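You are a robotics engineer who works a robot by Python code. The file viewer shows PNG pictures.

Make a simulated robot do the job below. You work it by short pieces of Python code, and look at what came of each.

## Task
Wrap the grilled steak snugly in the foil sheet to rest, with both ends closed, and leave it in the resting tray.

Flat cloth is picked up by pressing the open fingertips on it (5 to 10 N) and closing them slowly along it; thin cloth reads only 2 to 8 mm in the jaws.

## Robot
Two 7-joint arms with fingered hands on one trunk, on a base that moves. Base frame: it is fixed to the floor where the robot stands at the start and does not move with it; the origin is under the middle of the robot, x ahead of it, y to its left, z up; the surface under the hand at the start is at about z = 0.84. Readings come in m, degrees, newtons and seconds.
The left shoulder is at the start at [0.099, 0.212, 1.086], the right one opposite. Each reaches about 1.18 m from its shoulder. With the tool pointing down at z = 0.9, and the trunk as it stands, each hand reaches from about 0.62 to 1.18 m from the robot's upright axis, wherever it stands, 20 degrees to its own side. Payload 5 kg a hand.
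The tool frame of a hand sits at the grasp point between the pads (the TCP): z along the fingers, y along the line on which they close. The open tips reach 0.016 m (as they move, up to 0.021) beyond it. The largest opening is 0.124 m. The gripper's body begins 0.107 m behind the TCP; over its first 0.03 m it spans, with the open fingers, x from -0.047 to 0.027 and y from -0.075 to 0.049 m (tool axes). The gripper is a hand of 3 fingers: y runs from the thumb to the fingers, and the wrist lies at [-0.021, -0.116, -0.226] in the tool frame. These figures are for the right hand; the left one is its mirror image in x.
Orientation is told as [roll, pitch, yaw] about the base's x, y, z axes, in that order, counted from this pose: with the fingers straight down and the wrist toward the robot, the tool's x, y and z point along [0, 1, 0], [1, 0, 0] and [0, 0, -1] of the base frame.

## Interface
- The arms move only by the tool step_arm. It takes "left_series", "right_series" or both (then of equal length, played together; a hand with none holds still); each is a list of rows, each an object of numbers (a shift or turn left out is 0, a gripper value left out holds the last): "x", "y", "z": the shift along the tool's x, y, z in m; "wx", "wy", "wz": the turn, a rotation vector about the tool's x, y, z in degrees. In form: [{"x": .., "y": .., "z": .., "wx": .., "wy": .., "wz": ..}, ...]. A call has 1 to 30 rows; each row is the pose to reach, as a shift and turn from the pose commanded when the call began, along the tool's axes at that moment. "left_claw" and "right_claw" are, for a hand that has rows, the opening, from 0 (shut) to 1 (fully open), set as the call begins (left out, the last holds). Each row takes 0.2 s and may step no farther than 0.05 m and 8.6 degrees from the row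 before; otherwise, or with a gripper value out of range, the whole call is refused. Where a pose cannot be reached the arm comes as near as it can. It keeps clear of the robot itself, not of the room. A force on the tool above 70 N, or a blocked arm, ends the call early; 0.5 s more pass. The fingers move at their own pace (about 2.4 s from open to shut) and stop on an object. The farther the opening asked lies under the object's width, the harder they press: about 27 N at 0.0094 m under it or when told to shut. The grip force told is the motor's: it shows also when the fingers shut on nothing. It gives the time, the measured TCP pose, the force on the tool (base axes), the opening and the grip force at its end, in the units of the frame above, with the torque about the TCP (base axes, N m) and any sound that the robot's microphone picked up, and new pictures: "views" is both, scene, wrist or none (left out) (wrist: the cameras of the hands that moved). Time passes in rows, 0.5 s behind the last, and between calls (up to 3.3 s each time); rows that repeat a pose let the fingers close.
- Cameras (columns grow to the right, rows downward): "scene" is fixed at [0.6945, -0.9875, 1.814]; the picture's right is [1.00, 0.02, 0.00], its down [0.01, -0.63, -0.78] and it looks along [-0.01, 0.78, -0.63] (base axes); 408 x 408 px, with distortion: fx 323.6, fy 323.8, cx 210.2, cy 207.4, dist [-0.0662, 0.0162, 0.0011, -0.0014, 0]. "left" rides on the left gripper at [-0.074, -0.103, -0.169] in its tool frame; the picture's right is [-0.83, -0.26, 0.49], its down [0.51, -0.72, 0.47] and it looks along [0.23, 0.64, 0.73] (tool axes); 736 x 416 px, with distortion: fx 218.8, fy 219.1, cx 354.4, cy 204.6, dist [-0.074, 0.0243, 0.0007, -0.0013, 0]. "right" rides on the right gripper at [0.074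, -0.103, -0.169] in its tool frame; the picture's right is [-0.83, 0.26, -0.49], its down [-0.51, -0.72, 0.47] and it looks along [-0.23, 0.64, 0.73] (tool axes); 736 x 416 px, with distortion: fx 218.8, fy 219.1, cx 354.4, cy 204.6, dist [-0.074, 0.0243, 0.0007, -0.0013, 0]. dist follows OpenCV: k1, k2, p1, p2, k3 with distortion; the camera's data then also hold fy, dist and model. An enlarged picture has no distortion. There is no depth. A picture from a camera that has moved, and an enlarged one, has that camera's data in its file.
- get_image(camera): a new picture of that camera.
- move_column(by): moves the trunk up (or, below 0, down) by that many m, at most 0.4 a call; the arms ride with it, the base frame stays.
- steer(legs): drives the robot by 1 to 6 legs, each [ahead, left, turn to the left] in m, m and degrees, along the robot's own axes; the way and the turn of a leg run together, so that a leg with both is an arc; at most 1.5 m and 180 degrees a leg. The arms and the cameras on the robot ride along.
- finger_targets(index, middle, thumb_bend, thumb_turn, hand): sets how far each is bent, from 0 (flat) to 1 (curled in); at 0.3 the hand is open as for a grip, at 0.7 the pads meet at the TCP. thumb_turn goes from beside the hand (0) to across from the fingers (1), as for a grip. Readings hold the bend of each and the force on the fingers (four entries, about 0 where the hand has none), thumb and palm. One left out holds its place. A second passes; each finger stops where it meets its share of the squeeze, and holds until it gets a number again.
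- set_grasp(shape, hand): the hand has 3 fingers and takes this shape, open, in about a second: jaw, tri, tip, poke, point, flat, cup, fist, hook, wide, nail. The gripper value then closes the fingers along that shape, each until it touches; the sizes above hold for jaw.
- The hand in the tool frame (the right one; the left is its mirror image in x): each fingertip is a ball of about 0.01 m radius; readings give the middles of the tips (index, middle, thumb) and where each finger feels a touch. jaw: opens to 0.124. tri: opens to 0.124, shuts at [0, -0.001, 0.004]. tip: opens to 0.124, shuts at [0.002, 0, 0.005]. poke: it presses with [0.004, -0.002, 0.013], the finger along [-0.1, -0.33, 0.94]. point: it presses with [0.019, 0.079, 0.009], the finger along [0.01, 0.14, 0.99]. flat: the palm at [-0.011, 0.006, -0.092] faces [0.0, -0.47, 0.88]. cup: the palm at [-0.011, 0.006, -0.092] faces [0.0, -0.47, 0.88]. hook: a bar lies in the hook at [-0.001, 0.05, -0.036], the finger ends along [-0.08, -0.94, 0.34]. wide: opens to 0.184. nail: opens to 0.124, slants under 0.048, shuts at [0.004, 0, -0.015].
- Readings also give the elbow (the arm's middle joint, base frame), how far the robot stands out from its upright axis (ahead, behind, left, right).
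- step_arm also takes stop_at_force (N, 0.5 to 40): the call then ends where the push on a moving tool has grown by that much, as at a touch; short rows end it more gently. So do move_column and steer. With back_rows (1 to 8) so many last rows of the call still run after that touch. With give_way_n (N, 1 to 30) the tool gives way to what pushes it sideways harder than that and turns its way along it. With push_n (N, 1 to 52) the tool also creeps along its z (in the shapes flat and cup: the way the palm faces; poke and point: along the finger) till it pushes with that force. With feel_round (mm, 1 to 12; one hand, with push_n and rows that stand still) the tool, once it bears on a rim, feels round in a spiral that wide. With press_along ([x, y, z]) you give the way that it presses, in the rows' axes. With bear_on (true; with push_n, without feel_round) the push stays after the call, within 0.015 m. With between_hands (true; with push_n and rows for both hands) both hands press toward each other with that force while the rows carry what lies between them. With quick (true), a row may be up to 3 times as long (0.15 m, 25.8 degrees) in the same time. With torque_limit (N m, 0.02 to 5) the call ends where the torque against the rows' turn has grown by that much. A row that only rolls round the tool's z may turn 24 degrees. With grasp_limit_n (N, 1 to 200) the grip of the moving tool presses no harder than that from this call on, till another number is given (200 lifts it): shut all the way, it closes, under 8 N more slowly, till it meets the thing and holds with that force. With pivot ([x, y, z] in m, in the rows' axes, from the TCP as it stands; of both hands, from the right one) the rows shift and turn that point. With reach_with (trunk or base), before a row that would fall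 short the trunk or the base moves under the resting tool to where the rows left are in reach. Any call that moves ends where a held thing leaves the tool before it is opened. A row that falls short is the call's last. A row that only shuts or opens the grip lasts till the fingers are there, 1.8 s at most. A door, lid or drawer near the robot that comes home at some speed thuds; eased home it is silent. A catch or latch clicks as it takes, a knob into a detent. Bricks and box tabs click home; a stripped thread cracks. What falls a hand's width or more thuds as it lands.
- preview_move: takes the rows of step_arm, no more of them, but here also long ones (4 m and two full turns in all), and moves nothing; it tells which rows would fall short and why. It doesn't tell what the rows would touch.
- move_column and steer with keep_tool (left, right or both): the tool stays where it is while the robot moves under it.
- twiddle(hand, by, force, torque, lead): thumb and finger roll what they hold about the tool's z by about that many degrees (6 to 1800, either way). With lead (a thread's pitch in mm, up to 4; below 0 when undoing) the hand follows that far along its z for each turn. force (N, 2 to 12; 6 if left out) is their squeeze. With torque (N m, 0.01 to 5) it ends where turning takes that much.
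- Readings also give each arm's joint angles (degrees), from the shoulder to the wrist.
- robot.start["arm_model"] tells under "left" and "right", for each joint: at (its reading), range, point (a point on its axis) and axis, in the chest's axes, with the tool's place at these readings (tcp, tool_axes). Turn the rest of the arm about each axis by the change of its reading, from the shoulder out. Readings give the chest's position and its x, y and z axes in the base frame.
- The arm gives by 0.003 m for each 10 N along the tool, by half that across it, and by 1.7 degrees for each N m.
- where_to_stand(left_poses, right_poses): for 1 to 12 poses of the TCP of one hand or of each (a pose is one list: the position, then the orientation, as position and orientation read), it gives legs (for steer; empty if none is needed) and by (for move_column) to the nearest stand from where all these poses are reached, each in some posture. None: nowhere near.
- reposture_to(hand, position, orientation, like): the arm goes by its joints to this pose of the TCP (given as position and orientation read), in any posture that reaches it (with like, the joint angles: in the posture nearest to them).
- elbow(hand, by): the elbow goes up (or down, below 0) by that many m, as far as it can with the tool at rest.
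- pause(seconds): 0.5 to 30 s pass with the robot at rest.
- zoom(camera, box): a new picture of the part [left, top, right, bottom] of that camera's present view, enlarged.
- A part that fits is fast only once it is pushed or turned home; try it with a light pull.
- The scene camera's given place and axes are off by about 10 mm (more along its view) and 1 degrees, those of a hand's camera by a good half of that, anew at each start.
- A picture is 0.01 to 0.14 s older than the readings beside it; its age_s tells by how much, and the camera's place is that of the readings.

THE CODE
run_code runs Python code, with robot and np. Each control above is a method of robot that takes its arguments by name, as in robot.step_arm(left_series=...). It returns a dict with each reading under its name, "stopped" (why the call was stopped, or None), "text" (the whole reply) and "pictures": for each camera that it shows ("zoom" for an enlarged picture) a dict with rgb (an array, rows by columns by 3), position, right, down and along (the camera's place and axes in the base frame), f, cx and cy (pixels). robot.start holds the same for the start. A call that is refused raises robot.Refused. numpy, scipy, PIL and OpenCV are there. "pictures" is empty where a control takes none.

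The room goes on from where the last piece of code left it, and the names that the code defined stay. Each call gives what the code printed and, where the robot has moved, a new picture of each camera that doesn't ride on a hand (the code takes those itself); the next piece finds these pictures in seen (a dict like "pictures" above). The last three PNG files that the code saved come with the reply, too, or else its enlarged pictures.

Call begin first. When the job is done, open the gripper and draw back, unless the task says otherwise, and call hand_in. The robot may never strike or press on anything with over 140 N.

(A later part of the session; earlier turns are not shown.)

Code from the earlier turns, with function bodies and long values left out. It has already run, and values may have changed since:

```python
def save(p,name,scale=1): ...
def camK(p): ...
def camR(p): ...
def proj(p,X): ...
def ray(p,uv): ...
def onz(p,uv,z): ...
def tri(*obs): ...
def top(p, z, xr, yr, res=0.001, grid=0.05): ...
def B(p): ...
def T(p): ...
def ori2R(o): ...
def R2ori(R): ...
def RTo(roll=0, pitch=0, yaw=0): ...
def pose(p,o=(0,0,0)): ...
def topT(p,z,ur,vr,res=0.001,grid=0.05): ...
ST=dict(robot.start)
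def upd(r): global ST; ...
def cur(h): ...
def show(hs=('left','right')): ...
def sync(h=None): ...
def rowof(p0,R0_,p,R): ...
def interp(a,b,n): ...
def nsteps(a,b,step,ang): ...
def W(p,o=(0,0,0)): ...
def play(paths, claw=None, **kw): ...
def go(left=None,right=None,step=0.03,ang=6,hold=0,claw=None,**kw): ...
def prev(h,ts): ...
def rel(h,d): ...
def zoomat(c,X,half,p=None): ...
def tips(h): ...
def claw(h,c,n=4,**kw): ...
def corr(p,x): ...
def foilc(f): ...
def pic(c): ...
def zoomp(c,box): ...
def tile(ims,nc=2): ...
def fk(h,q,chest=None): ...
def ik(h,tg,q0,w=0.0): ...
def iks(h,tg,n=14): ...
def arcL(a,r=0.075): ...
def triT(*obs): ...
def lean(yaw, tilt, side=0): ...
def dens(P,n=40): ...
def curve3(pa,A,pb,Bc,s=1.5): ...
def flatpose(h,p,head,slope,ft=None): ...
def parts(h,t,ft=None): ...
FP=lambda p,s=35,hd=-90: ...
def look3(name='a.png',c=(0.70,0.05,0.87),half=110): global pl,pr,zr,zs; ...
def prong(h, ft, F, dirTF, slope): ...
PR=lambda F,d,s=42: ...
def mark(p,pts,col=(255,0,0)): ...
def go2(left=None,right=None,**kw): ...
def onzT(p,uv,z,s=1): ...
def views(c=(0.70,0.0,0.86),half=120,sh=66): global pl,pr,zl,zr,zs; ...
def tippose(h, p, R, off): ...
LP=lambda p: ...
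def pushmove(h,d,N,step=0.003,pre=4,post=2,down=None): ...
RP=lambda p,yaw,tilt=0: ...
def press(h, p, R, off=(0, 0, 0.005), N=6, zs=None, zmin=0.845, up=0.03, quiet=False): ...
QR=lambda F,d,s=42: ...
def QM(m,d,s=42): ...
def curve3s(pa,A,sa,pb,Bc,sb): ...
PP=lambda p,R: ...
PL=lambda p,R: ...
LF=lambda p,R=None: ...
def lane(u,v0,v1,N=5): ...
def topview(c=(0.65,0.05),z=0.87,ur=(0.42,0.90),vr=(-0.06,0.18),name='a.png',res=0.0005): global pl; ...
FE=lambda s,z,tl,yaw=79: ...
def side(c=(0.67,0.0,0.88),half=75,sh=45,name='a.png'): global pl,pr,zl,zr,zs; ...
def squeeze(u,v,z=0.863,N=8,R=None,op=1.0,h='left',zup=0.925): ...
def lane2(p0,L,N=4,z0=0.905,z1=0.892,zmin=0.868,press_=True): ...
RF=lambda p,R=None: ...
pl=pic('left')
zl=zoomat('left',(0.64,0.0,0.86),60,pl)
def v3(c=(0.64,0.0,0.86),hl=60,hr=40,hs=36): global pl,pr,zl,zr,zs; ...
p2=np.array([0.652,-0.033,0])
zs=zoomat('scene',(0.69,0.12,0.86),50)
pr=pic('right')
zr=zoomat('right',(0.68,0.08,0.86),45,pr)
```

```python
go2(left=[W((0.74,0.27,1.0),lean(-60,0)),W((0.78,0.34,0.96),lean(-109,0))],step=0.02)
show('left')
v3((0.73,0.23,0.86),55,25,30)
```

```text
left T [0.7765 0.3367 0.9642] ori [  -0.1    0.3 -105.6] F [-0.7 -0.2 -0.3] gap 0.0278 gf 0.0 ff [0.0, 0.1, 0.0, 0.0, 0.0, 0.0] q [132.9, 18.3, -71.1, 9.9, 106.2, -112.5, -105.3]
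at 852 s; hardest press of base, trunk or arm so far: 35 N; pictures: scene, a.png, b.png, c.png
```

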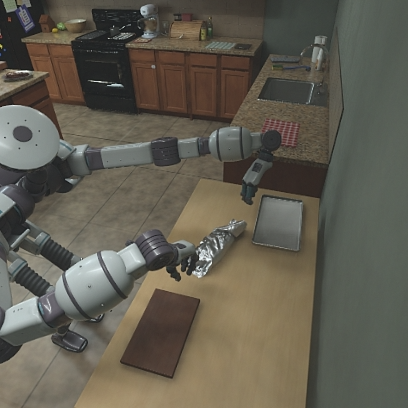

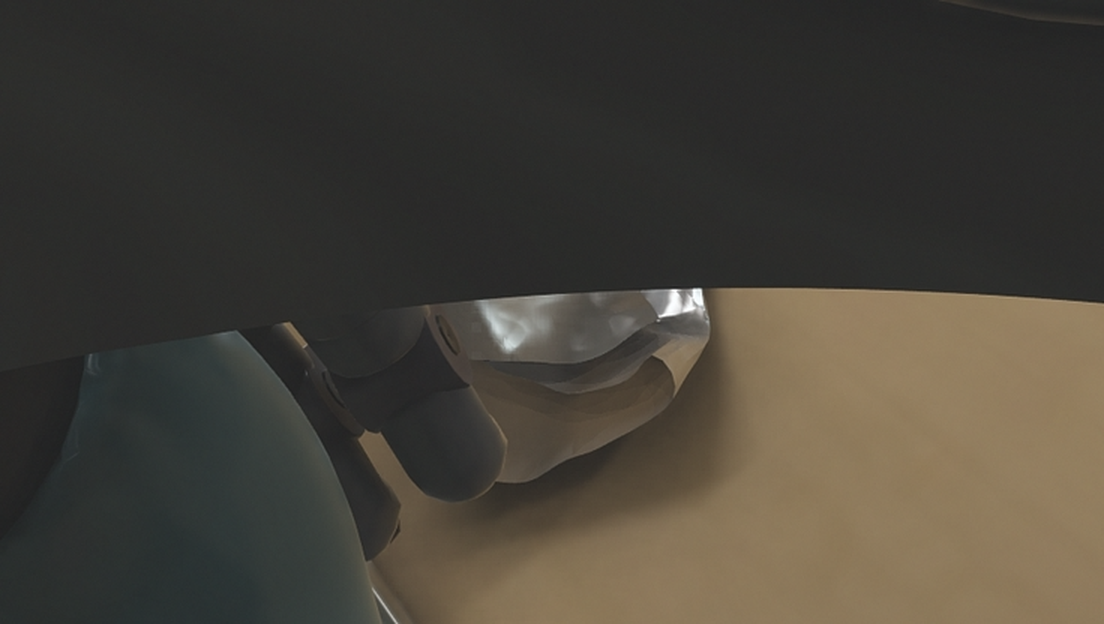

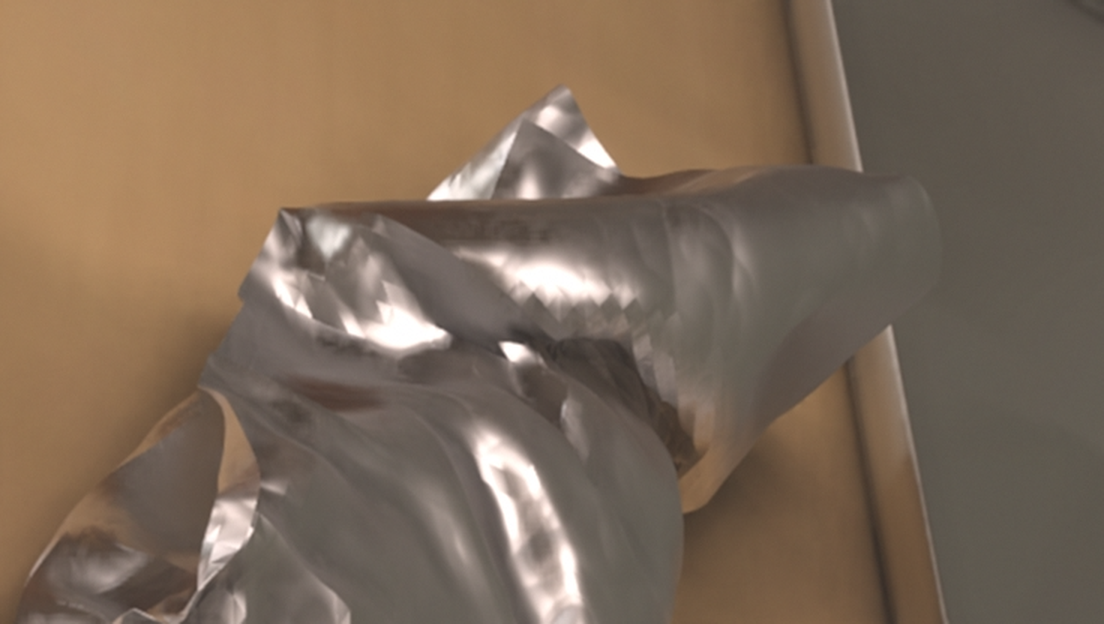

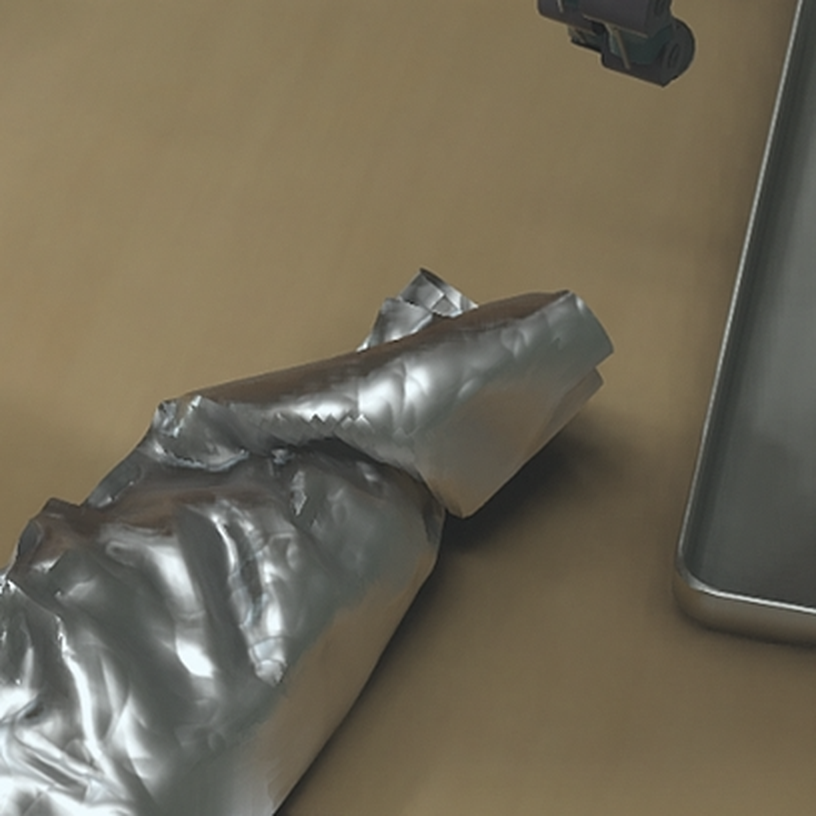

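```python
go2(left=[W((0.70,0.27,1.0),lean(-60,0))],right=[W((0.60,-0.20,1.0),lean(50,0))],step=0.02)
r=robot.steer(legs=[[0.08,0.12,0]]); upd(r); print(r['stopped']); sync('left'); sync('right')
show()
print([l for l in r['text'].split('\n') if 'base' in l][:3])
```

```text
None
left T [0.7763 0.3848 1.0063] ori [  0.3   0.1 -56.8] F [-0.3 -0.4  0.3] gap 0.0278 gf 0.1 ff [0.0, 0.1, 0.1, 0.0, 0.0, 0.1] q [120.4, 47.3, -60.9, 81.2, 97.3, -79.9, -24.7]
right T [ 0.6766 -0.0801  0.9989] ori [-0.1 -0.1 50.1] F [-0.5  0.2  0.2] gap 0.0172 gf 0.0 ff [0.0, 0.0, 0.0, 0.0, 0.0, 0.0] q [130.6, 58.4, -77.4, 104.9, 97.4, -67.9, -1.9]
['hardest press of base, trunk or arm so far: 35 N']
at 857 s; hardest press of base, trunk or arm so far: 35 N; pictures: scene
```

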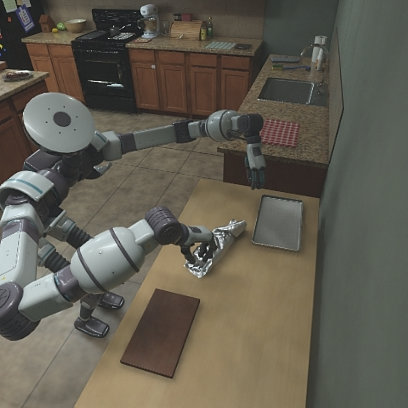

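```python
go2(left=[W((0.80,0.35,0.94),lean(-80,0))],right=[W((0.68,0.08,0.97),lean(50,0))],step=0.02)
show()
v3((0.73,0.23,0.86),60,50,30)
```

```text
left T [0.8004 0.3531 0.9385] ori [  0.1  -0.1 -79.9] F [ 0.1  0.2 -0.9] gap 0.0278 gf 0.2 ff [0.0, 0.0, 0.0, 0.0, 0.0, 0.1] q [116.7, 39.0, -60.3, 69.2, 103.6, -86.0, -51.3]
right T [0.6812 0.0819 0.9677] ori [-0.1 -0.1 50.3] F [ 0.5  0.2 -0.4] gap 0.0172 gf 0.2 ff [0.1, 0.0, 0.1, 0.1, 0.1, 0.0] q [130.2, 44.2, -80.8, 105.9, 87.1, -64.6, 14.2]
at 860 s; hardest press of base, trunk or arm so far: 35 N; pictures: scene, a.png, b.png, c.png
```

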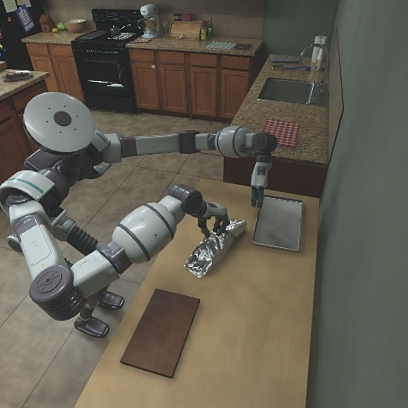

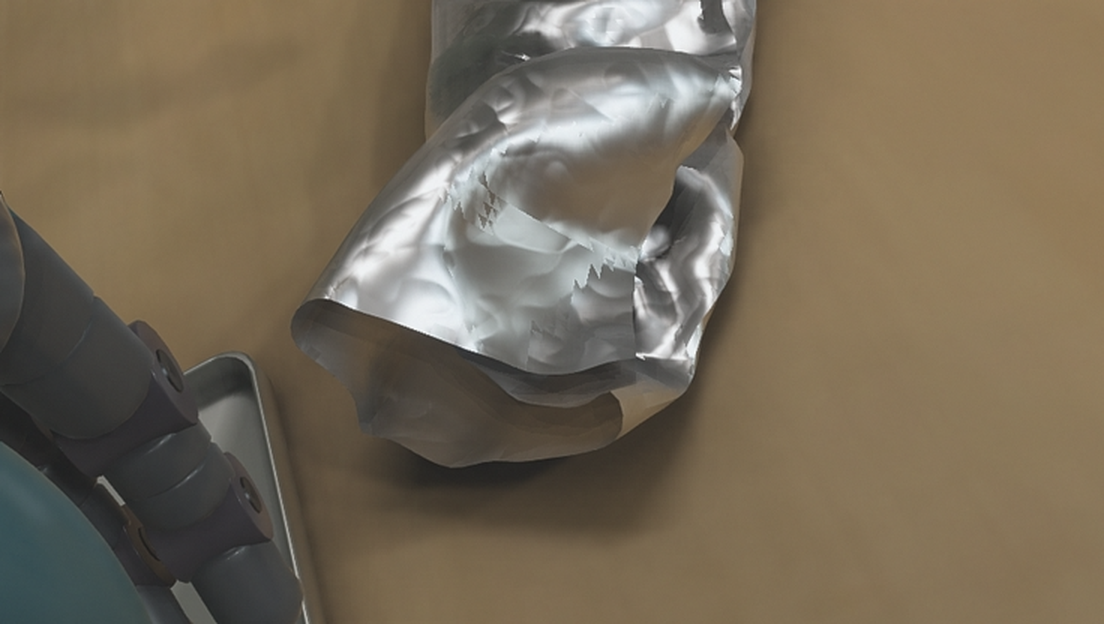

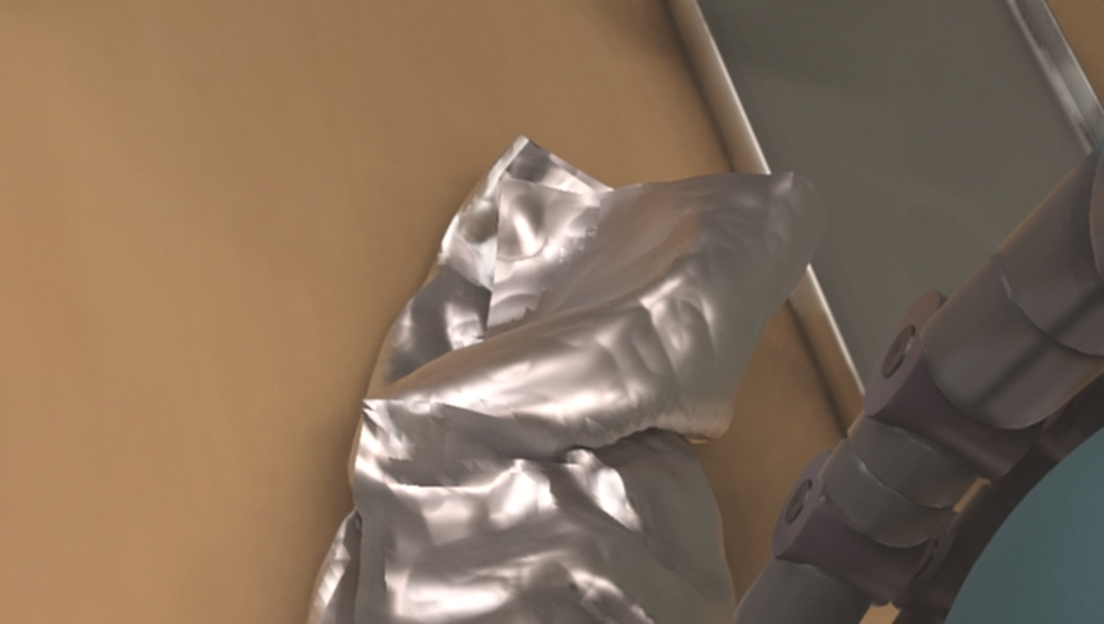

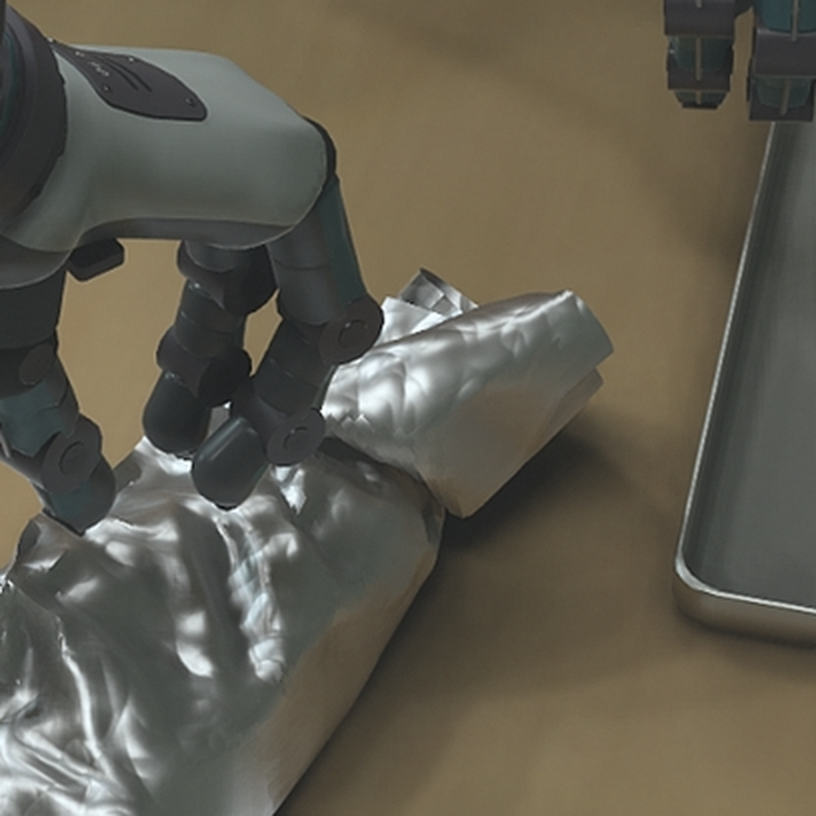

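```python
for n,a_,b_ in [('far top',(320,298),(795,174)),('flap corner',(636,358),(502,178)),('near corner',(690,385),(523,135)),('buckle near',(738,66),(365,399)),('flap edge',(637,258),(487,330)),('far side',(292,325),(826,222))]:
    print(n,triT((zl,a_,1.5),(zr,b_,1.5)))
print(triT((zs,(462,517),2),(zr,(715,440),1.5)))
print(triT((zs,(604,380),2),(zl,(360,425),1.5)))
print(onzT(zl,(455/1.5,466/1.5),0.85) if True else '')
I=topT(pl,0.86,(0.62,0.86),(0.10,0.34),0.0004); I2=topT(pr,0.86,(0.62,0.86),(0.10,0.34),0.0004)
tile([I,I2]).save('a.png') if False else None
from PIL import Image
J=Image.new('RGB',(I.width*2,I.height)); J.paste(I,(0,0)); J.paste(I2,(I.width,0)); J.save('a.png')
```

```text
far top (array([0.7757, 0.2404, 0.9163]), [0.0012, 0.0012])
flap corner (array([0.7126, 0.2661, 0.8754]), [0.0015, 0.0015])
near corner (array([0.7116, 0.2789, 0.8805]), [0.0095, 0.0095])
buckle near (array([0.659 , 0.1951, 0.8823]), [0.0009, 0.0009])
flap edge (array([0.7016, 0.2253, 0.8635]), [0.0017, 0.0017])
far side (array([0.789 , 0.233 , 0.9056]), [0.0021, 0.0021])
(array([0.7567, 0.1843, 0.8672]), [0.0022, 0.0022])
(array([0.7855, 0.2486, 0.8722]), [0.0008, 0.0008])
[0.767 0.258 0.85 ]
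at 860 s; hardest press of base, trunk or arm so far: 35 N; pictures: a.png
```

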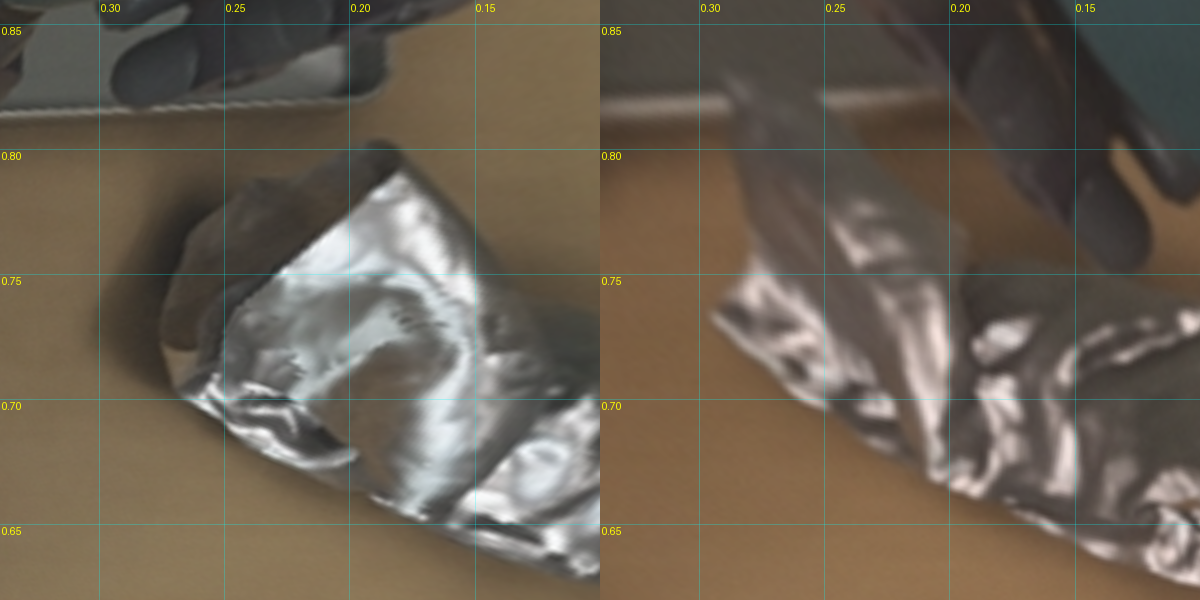

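```python
nn=np.array([-0.944,0.33,0])
Rl=lean(-19,-8)
go2(left=W((0.76,0.27,0.99),Rl),right=W((0.66,0.02,0.97),lean(50,0)),step=0.02,claw={'left':0.6} if False else None)
claw('left',0.6,n=6)
ft=np.array(ST['left_fingertips']); OFL=(ft[0]+ft[1])/2; print(OFL,ft[2])
q0=np.array([0.745,0.232,0])
go2(left=[LF(q0-0.075*nn+[0,0,0.96]),LF(q0-0.075*nn+[0,0,0.905])],step=0.015,hold=1)
print(tips('left'))
v3((0.74,0.23,0.87),80,40,30)
```

```text
[0.0042 0.0467 0.0049] [ 0.0006 -0.0483  0.0036]
[[0.8132 0.1982 0.9035]
 [0.8213 0.2207 0.9038]
 [0.7272 0.2363 0.9183]]
at 868 s; hardest press of base, trunk or arm so far: 35 N; pictures: scene, a.png, b.png, c.png
```

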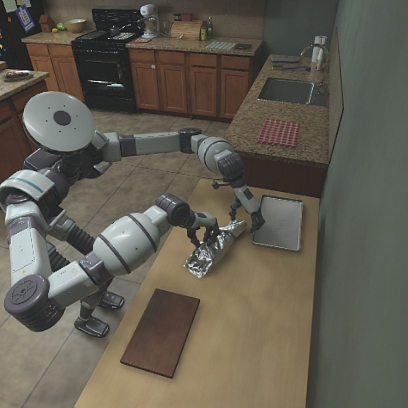

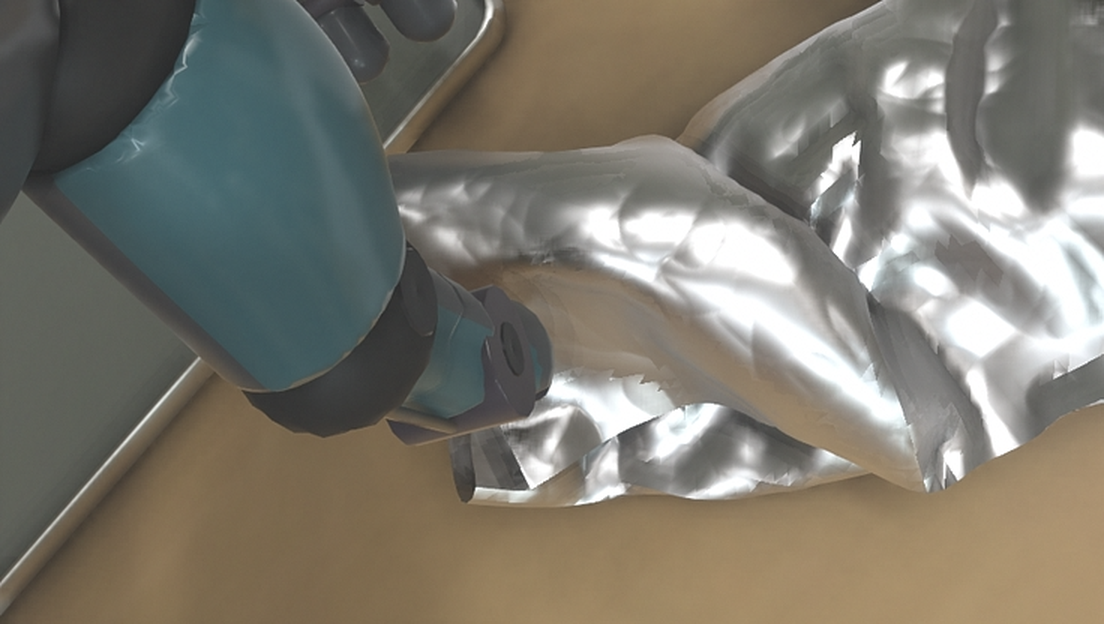

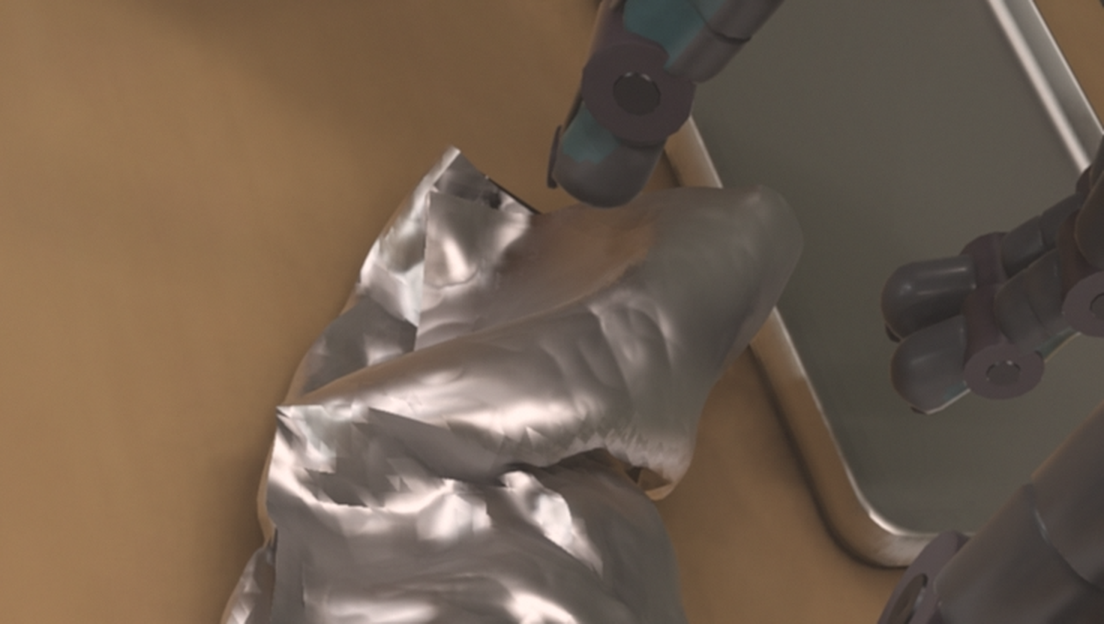

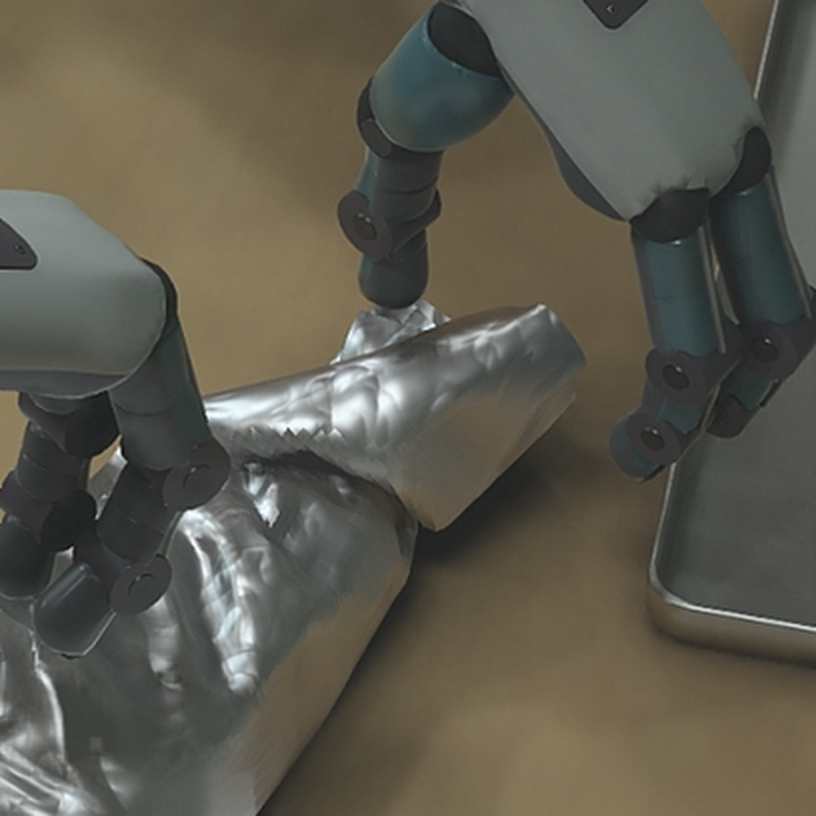

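```python
go2(left=[LF(q0-0.035*nn+[0,0,0.905]),LF(q0-0.012*nn+[0,0,0.895]),LF(q0+0.0*nn+[0,0,0.878])],step=0.004,stop_at_force=4)
print(tips('left')); show('left')
v3((0.74,0.23,0.87),80,40,30)
```

```text
[[0.7419 0.222  0.8759]
 [0.7494 0.2445 0.876 ]
 [0.6553 0.2601 0.8905]]
left T [0.7009 0.2439 0.8873] ori [ -0.3   8.  -18.8] F [0.4 0.  0.7] gap 0.0712 gf 0.0 ff [0.0, 0.0, 0.0, 0.0, 0.0, 0.0] q [118.1, 44.0, -73.2, 105.7, 68.5, -79.8, 40.4]
at 874 s; hardest press of base, trunk or arm so far: 35 N; pictures: scene, a.png, b.png, c.png
```

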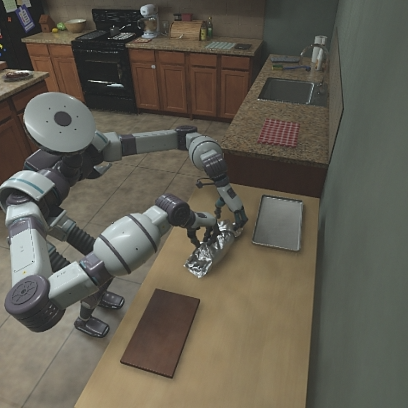

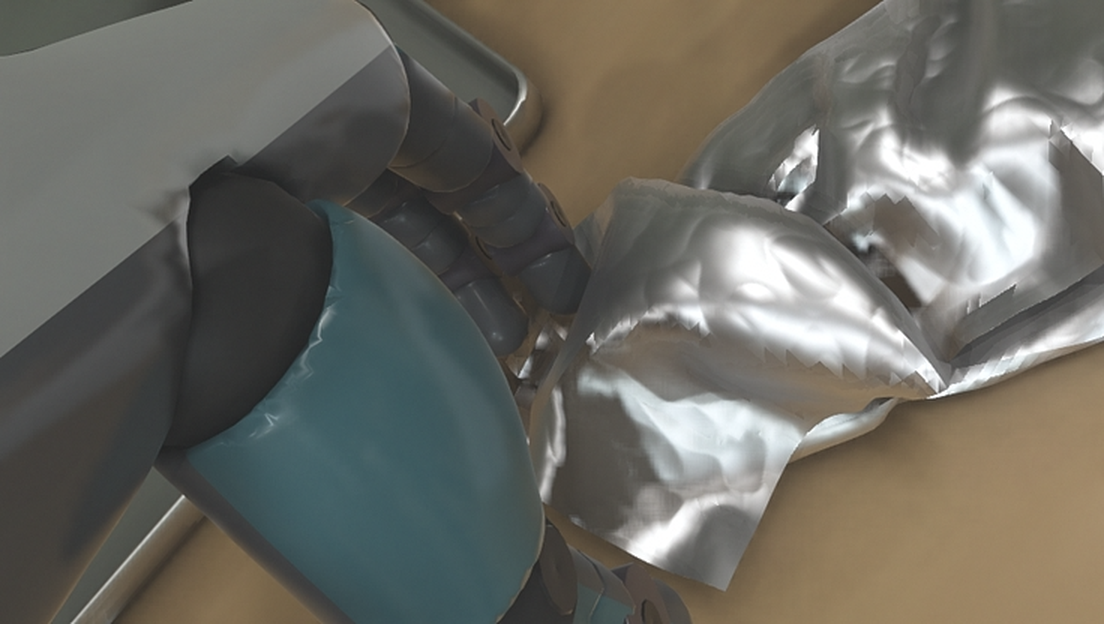

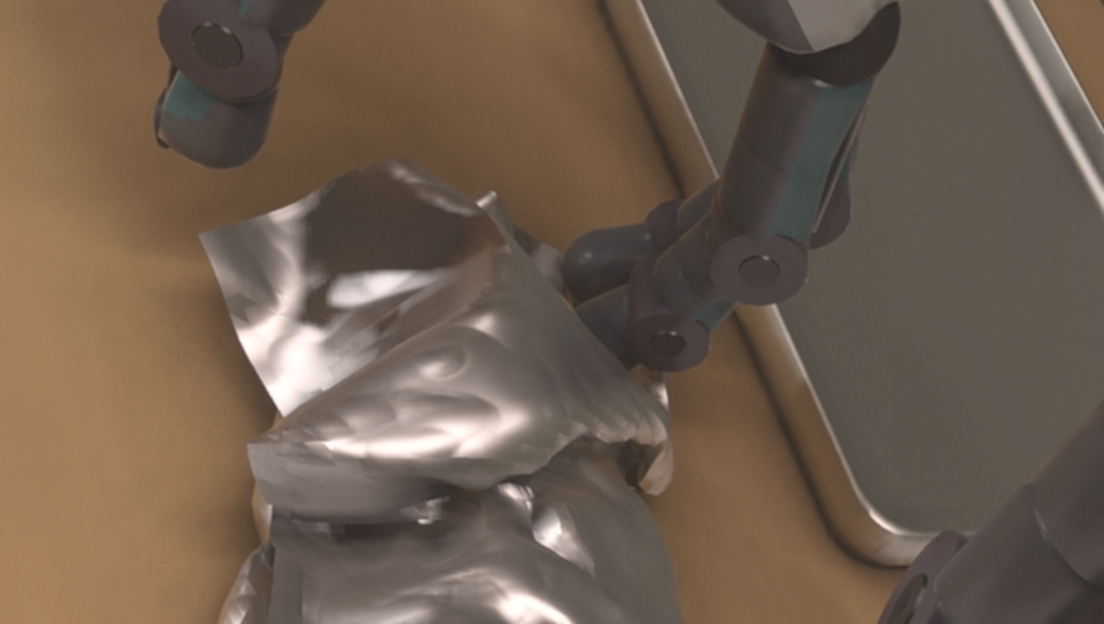

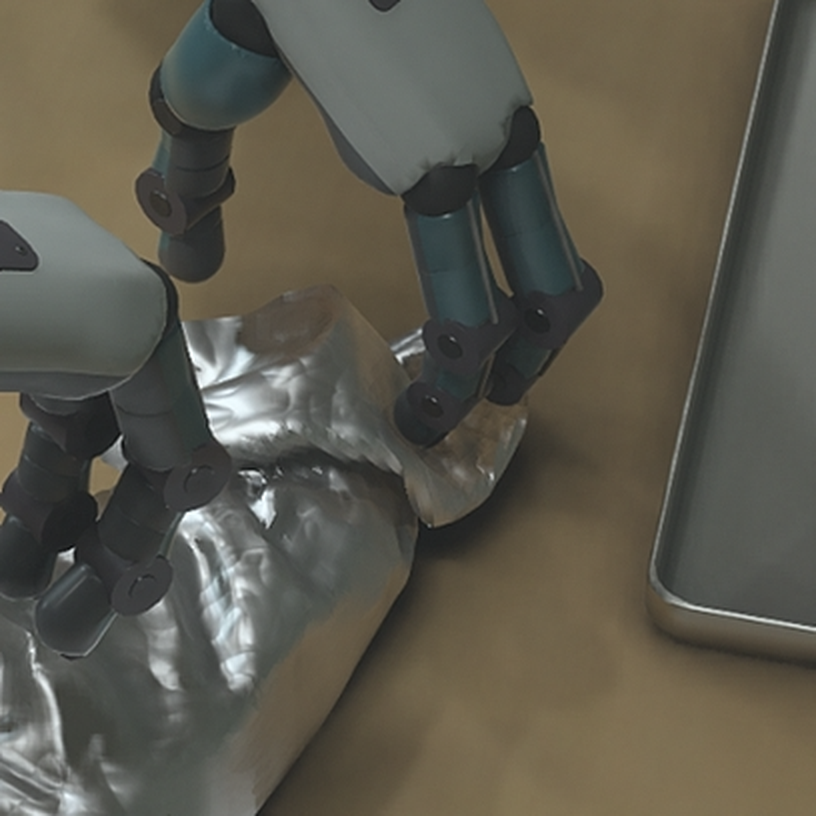

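```python
go2(left=[LF(q0+0.0*nn+[0,0,0.84])],step=0.003,stop_at_force=4)
pushmove('left',(0,0,0),7,pre=4,post=0)
print(tips('left')); show('left')
go2(left=rel('left',(0,0,0.07)),step=0.01)
v3((0.73,0.23,0.87),70,40,30)
```

```text
stopped: stopped in row 11 (left hand): the force on the tool changed by as much as was asked; the commanded pose now lies on the row's line, as far along as the tool got
[[0.7413 0.2203 0.8518]
 [0.7501 0.2427 0.8514]
 [0.6558 0.2595 0.866 ]]
left T [0.7015 0.2434 0.8625] ori [ -0.3   7.4 -18.8] F [-0.2  0.4  7.2] gap 0.0746 gf 0.0 ff [3.6, 0.0, 0.0, 0.1, 0.1, 0.0] q [116.5, 44.5, -74.3, 106.2, 66.4, -77.5, 41.2]
at 879 s; hardest press of base, trunk or arm so far: 35 N; pictures: scene, a.png, b.png, c.png
```

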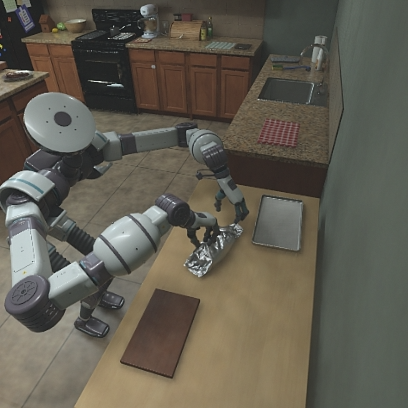

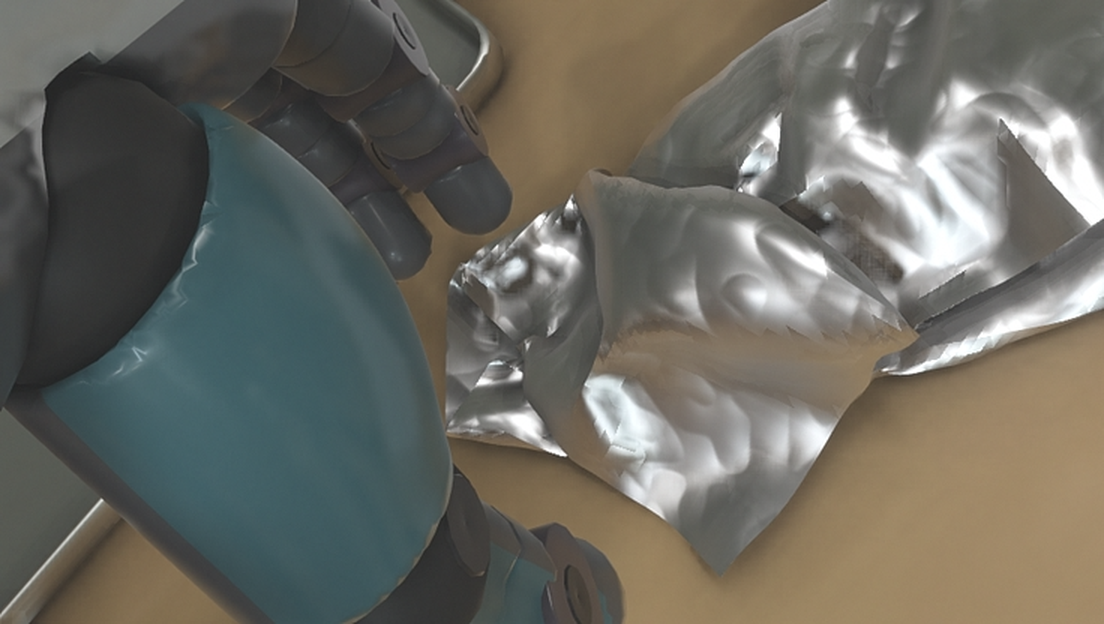

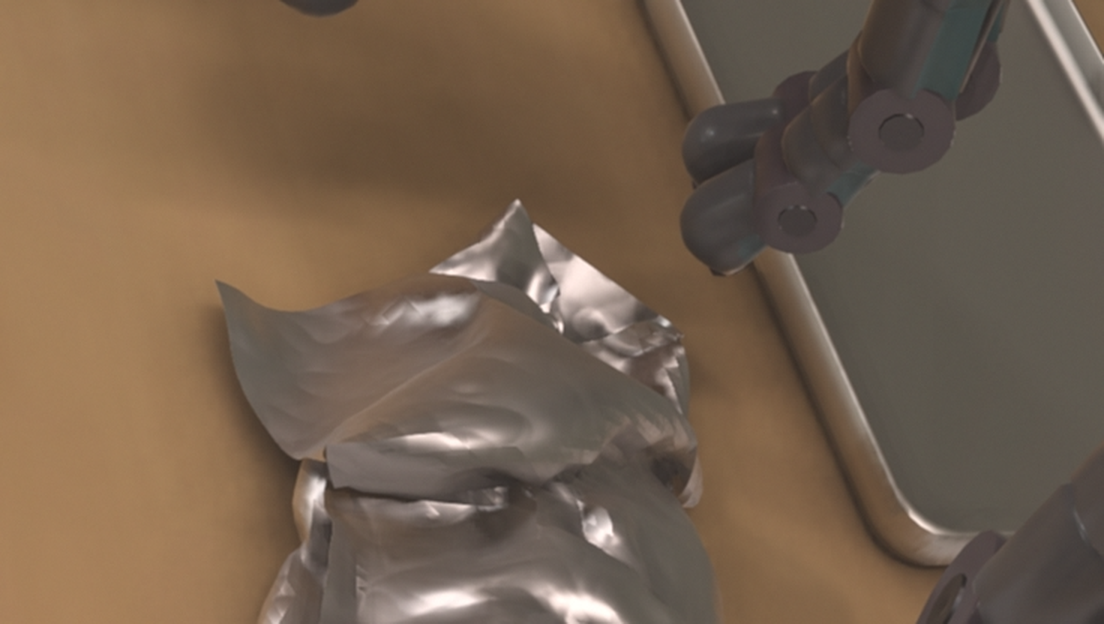

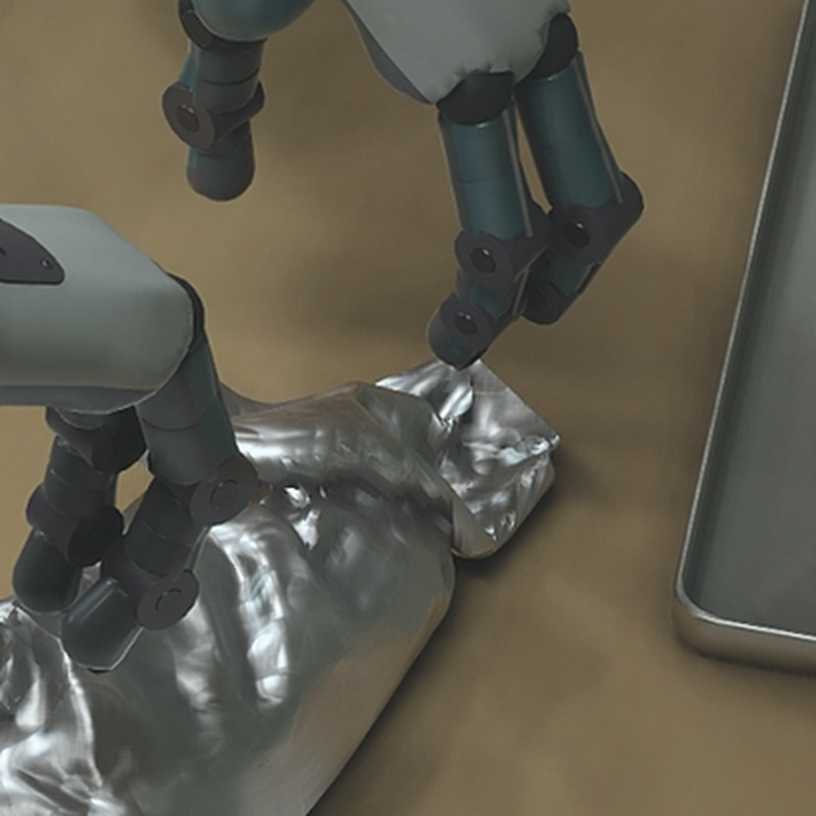

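```python
for n,a_,b_ in [('flap corner',(720,575),(217,280)),('near corner',(447,432),(518,199)),('bulge',(585,385),(480,282)),('buckle near',(915,335),(327,447)),('far corner',(452,280),(683,335)),('bulge far',(592,172),(690,440))]:
    print(n,triT((zl,a_,1.5),(zr,b_,1.5)))
go2(left=[W((0.80,0.35,0.94),lean(-80,0))],right=[W((0.64,0.10,0.96),lean(30,0))],step=0.02)
v3((0.72,0.23,0.86),50,50,30)
```

```text
flap corner (array([0.6547, 0.2458, 0.8553]), [0.0009, 0.0009])
near corner (array([0.7335, 0.2771, 0.8608]), [0.0015, 0.0015])
bulge (array([0.7071, 0.2362, 0.8737]), [0.0014, 0.0014])
buckle near (array([0.6531, 0.1746, 0.8912]), [0.0007, 0.0007])
far corner (array([0.7775, 0.2485, 0.8482]), [0.0027, 0.0027])
bulge far (array([0.7487, 0.1932, 0.8749]), [0.0008, 0.0008])
at 883 s; hardest press of base, trunk or arm so far: 35 N; pictures: scene, a.png, b.png, c.png
```

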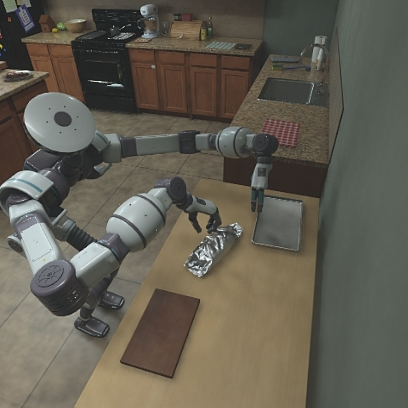

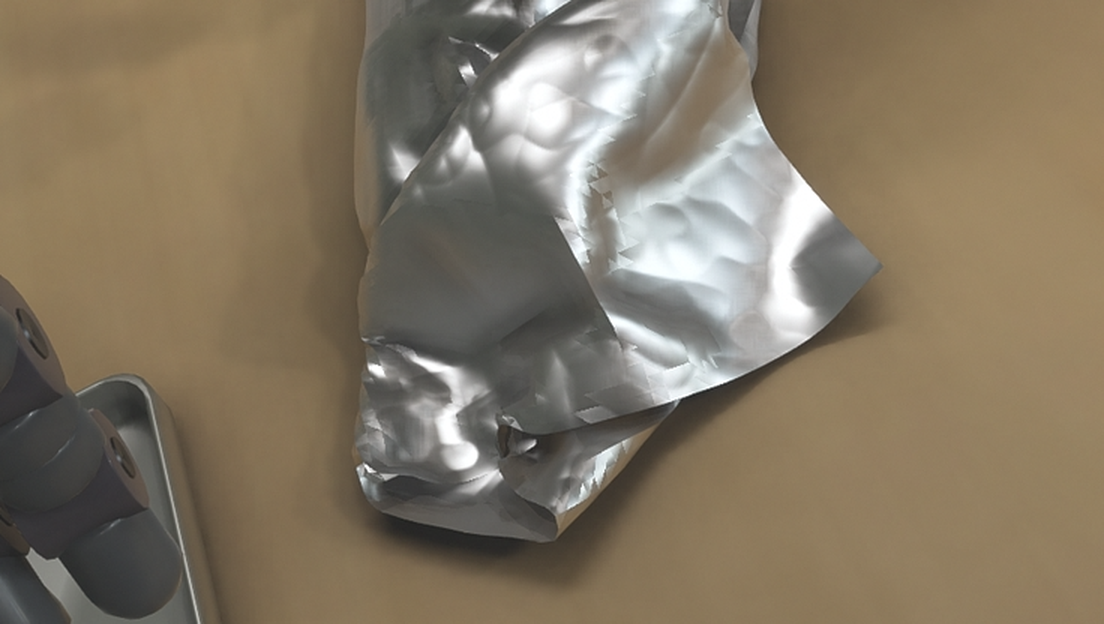

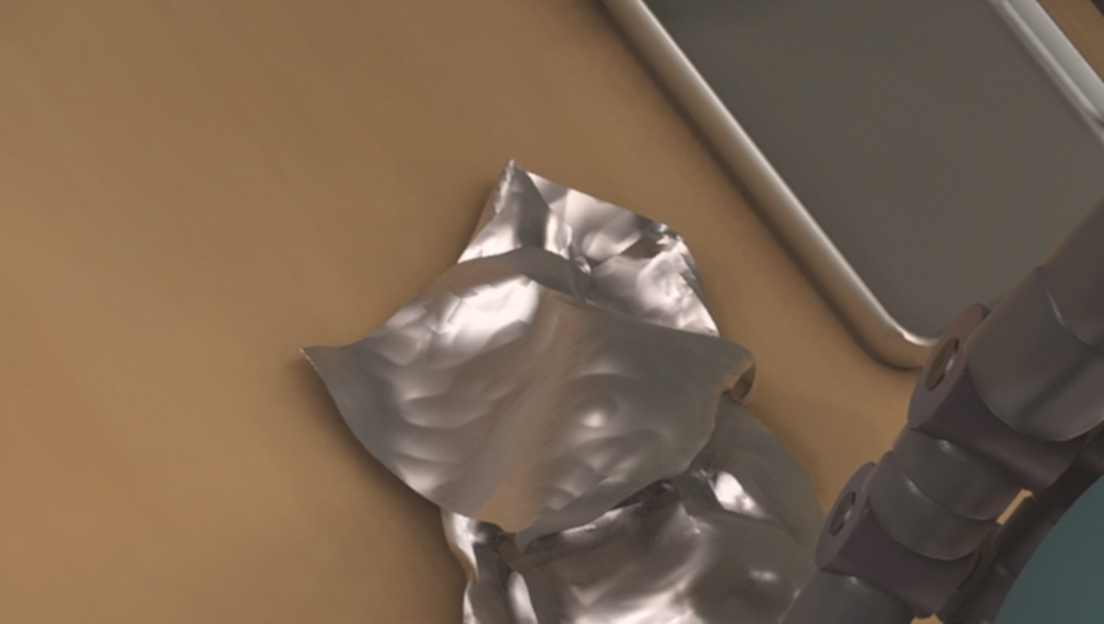

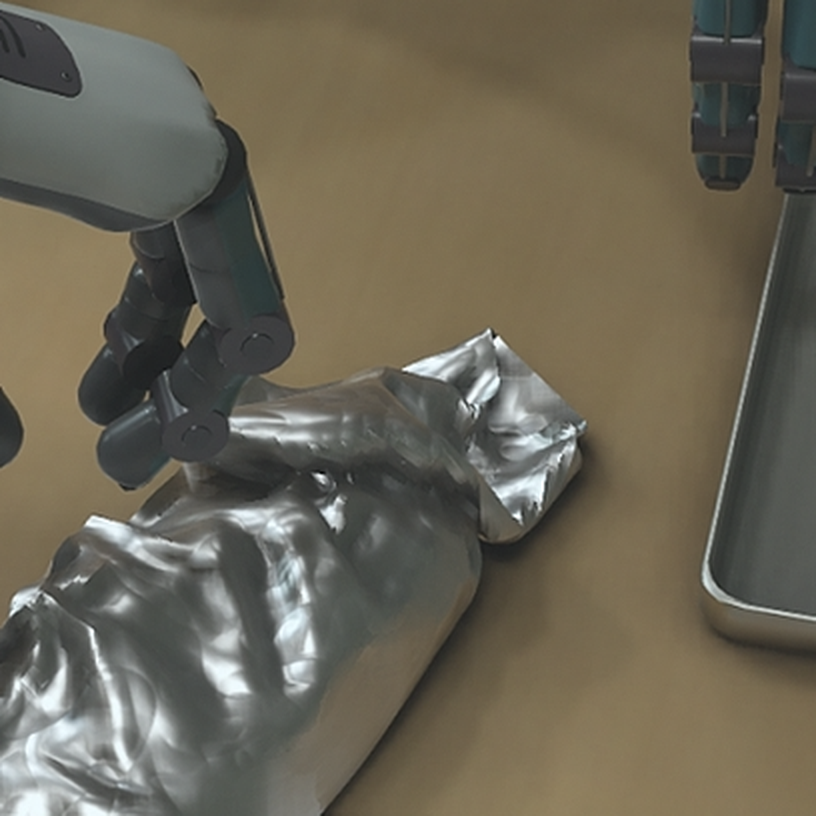

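```python
import linecache
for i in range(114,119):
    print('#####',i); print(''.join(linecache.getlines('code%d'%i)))
print(prev('left',[W((0.76,0.28,0.95),lean(-112,0)),W((0.745,0.255,0.856),lean(-112,0))]))
```

```text
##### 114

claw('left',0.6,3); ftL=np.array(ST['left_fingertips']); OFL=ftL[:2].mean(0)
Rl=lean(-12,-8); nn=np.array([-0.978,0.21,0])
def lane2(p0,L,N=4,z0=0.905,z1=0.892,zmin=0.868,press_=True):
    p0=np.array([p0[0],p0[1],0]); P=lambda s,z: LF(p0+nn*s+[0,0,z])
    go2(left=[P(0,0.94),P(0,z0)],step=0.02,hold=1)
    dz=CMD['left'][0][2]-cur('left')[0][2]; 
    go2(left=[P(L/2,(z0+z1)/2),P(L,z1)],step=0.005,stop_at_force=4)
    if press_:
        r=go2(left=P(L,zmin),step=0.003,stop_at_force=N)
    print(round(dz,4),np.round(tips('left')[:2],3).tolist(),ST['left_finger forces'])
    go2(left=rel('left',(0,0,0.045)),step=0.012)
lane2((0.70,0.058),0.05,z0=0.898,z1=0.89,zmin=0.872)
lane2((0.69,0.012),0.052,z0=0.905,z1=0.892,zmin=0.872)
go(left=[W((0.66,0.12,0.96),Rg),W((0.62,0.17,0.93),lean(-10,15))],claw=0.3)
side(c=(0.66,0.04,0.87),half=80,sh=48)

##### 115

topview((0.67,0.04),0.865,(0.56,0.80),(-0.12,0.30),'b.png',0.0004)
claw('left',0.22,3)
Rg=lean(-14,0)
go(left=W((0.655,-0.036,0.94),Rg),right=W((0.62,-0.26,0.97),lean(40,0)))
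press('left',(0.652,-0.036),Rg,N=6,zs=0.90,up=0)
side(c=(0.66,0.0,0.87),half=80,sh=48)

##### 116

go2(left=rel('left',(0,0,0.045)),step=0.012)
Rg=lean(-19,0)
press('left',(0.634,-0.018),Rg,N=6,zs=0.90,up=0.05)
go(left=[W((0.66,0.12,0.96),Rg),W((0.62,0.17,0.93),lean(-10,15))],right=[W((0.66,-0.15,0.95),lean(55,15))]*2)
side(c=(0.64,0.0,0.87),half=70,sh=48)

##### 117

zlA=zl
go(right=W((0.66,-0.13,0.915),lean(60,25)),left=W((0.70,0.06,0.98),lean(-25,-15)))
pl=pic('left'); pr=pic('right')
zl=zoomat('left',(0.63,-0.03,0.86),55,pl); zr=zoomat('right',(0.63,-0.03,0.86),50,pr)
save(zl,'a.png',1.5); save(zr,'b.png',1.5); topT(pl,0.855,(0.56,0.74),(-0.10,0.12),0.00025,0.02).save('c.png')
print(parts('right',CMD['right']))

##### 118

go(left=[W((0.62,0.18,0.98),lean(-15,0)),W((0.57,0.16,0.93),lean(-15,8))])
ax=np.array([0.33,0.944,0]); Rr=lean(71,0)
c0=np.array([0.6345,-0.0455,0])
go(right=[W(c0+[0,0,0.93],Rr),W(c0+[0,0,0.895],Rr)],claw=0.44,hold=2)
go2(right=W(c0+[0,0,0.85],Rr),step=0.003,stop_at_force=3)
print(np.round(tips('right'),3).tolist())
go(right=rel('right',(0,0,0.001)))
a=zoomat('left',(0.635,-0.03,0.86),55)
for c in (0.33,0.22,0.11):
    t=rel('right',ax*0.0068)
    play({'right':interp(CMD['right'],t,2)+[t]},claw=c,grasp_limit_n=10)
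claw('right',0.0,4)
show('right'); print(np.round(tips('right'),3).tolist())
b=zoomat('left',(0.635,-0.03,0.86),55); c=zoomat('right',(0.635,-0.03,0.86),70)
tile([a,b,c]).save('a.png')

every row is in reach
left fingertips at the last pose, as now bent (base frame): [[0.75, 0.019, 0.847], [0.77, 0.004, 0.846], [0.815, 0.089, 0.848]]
at 883 s; hardest press of base, trunk or arm so far: 35 N; pictures: scene
```

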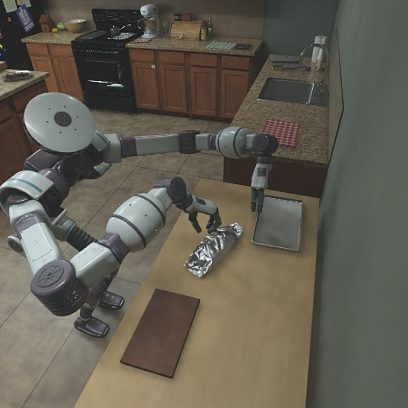

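```python
ax=np.array([0.375,0.927,0]); Rt=lean(-112,0)
c0=np.array([0.742,0.260,0])
go(left=[W(c0+[0,0,0.95],Rt),W(c0+[0,0,0.905],Rt)],claw=0.44,hold=2)
print(np.round(tips('left'),3).tolist())
go2(left=W(c0+[0,0,0.848],Rt),step=0.003,stop_at_force=3)
print(np.round(tips('left'),3).tolist()); show('left')
pr=pic('right'); zr=zoomat('right',(0.73,0.24,0.86),45,pr); save(zr,'b.png',1.5); zs=zoomat('scene',(0.73,0.24,0.86),30); save(zs,'c.png',2)
```

```text
[[0.718, 0.231, 0.896], [0.742, 0.222, 0.897], [0.755, 0.297, 0.898]]
stopped: stopped in row 16 (left hand): the force on the tool changed by as much as was asked; the commanded pose now lies on the row's line, as far along as the tool got
[[0.721, 0.23, 0.852], [0.743, 0.221, 0.853], [0.756, 0.296, 0.854]]
left T [0.7421 0.2609 0.8576] ori [  -0.8    0.3 -112. ] F [0.4 0.1 0.7] gap 0.0543 gf 0.1 ff [0.0, 0.0, 0.0, 0.0, 0.0, 0.0] q [112.6, 32.4, -63.8, 71.4, 108.8, -94.6, -72.5]
STOPPED stopped in row 16 (left hand): the force on the tool changed by as much as was asked; the commanded pose now lies on the row's line, as far along as the tool got
at 889 s; hardest press of base, trunk or arm so far: 35 N; pictures: scene, b.png, c.png
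```

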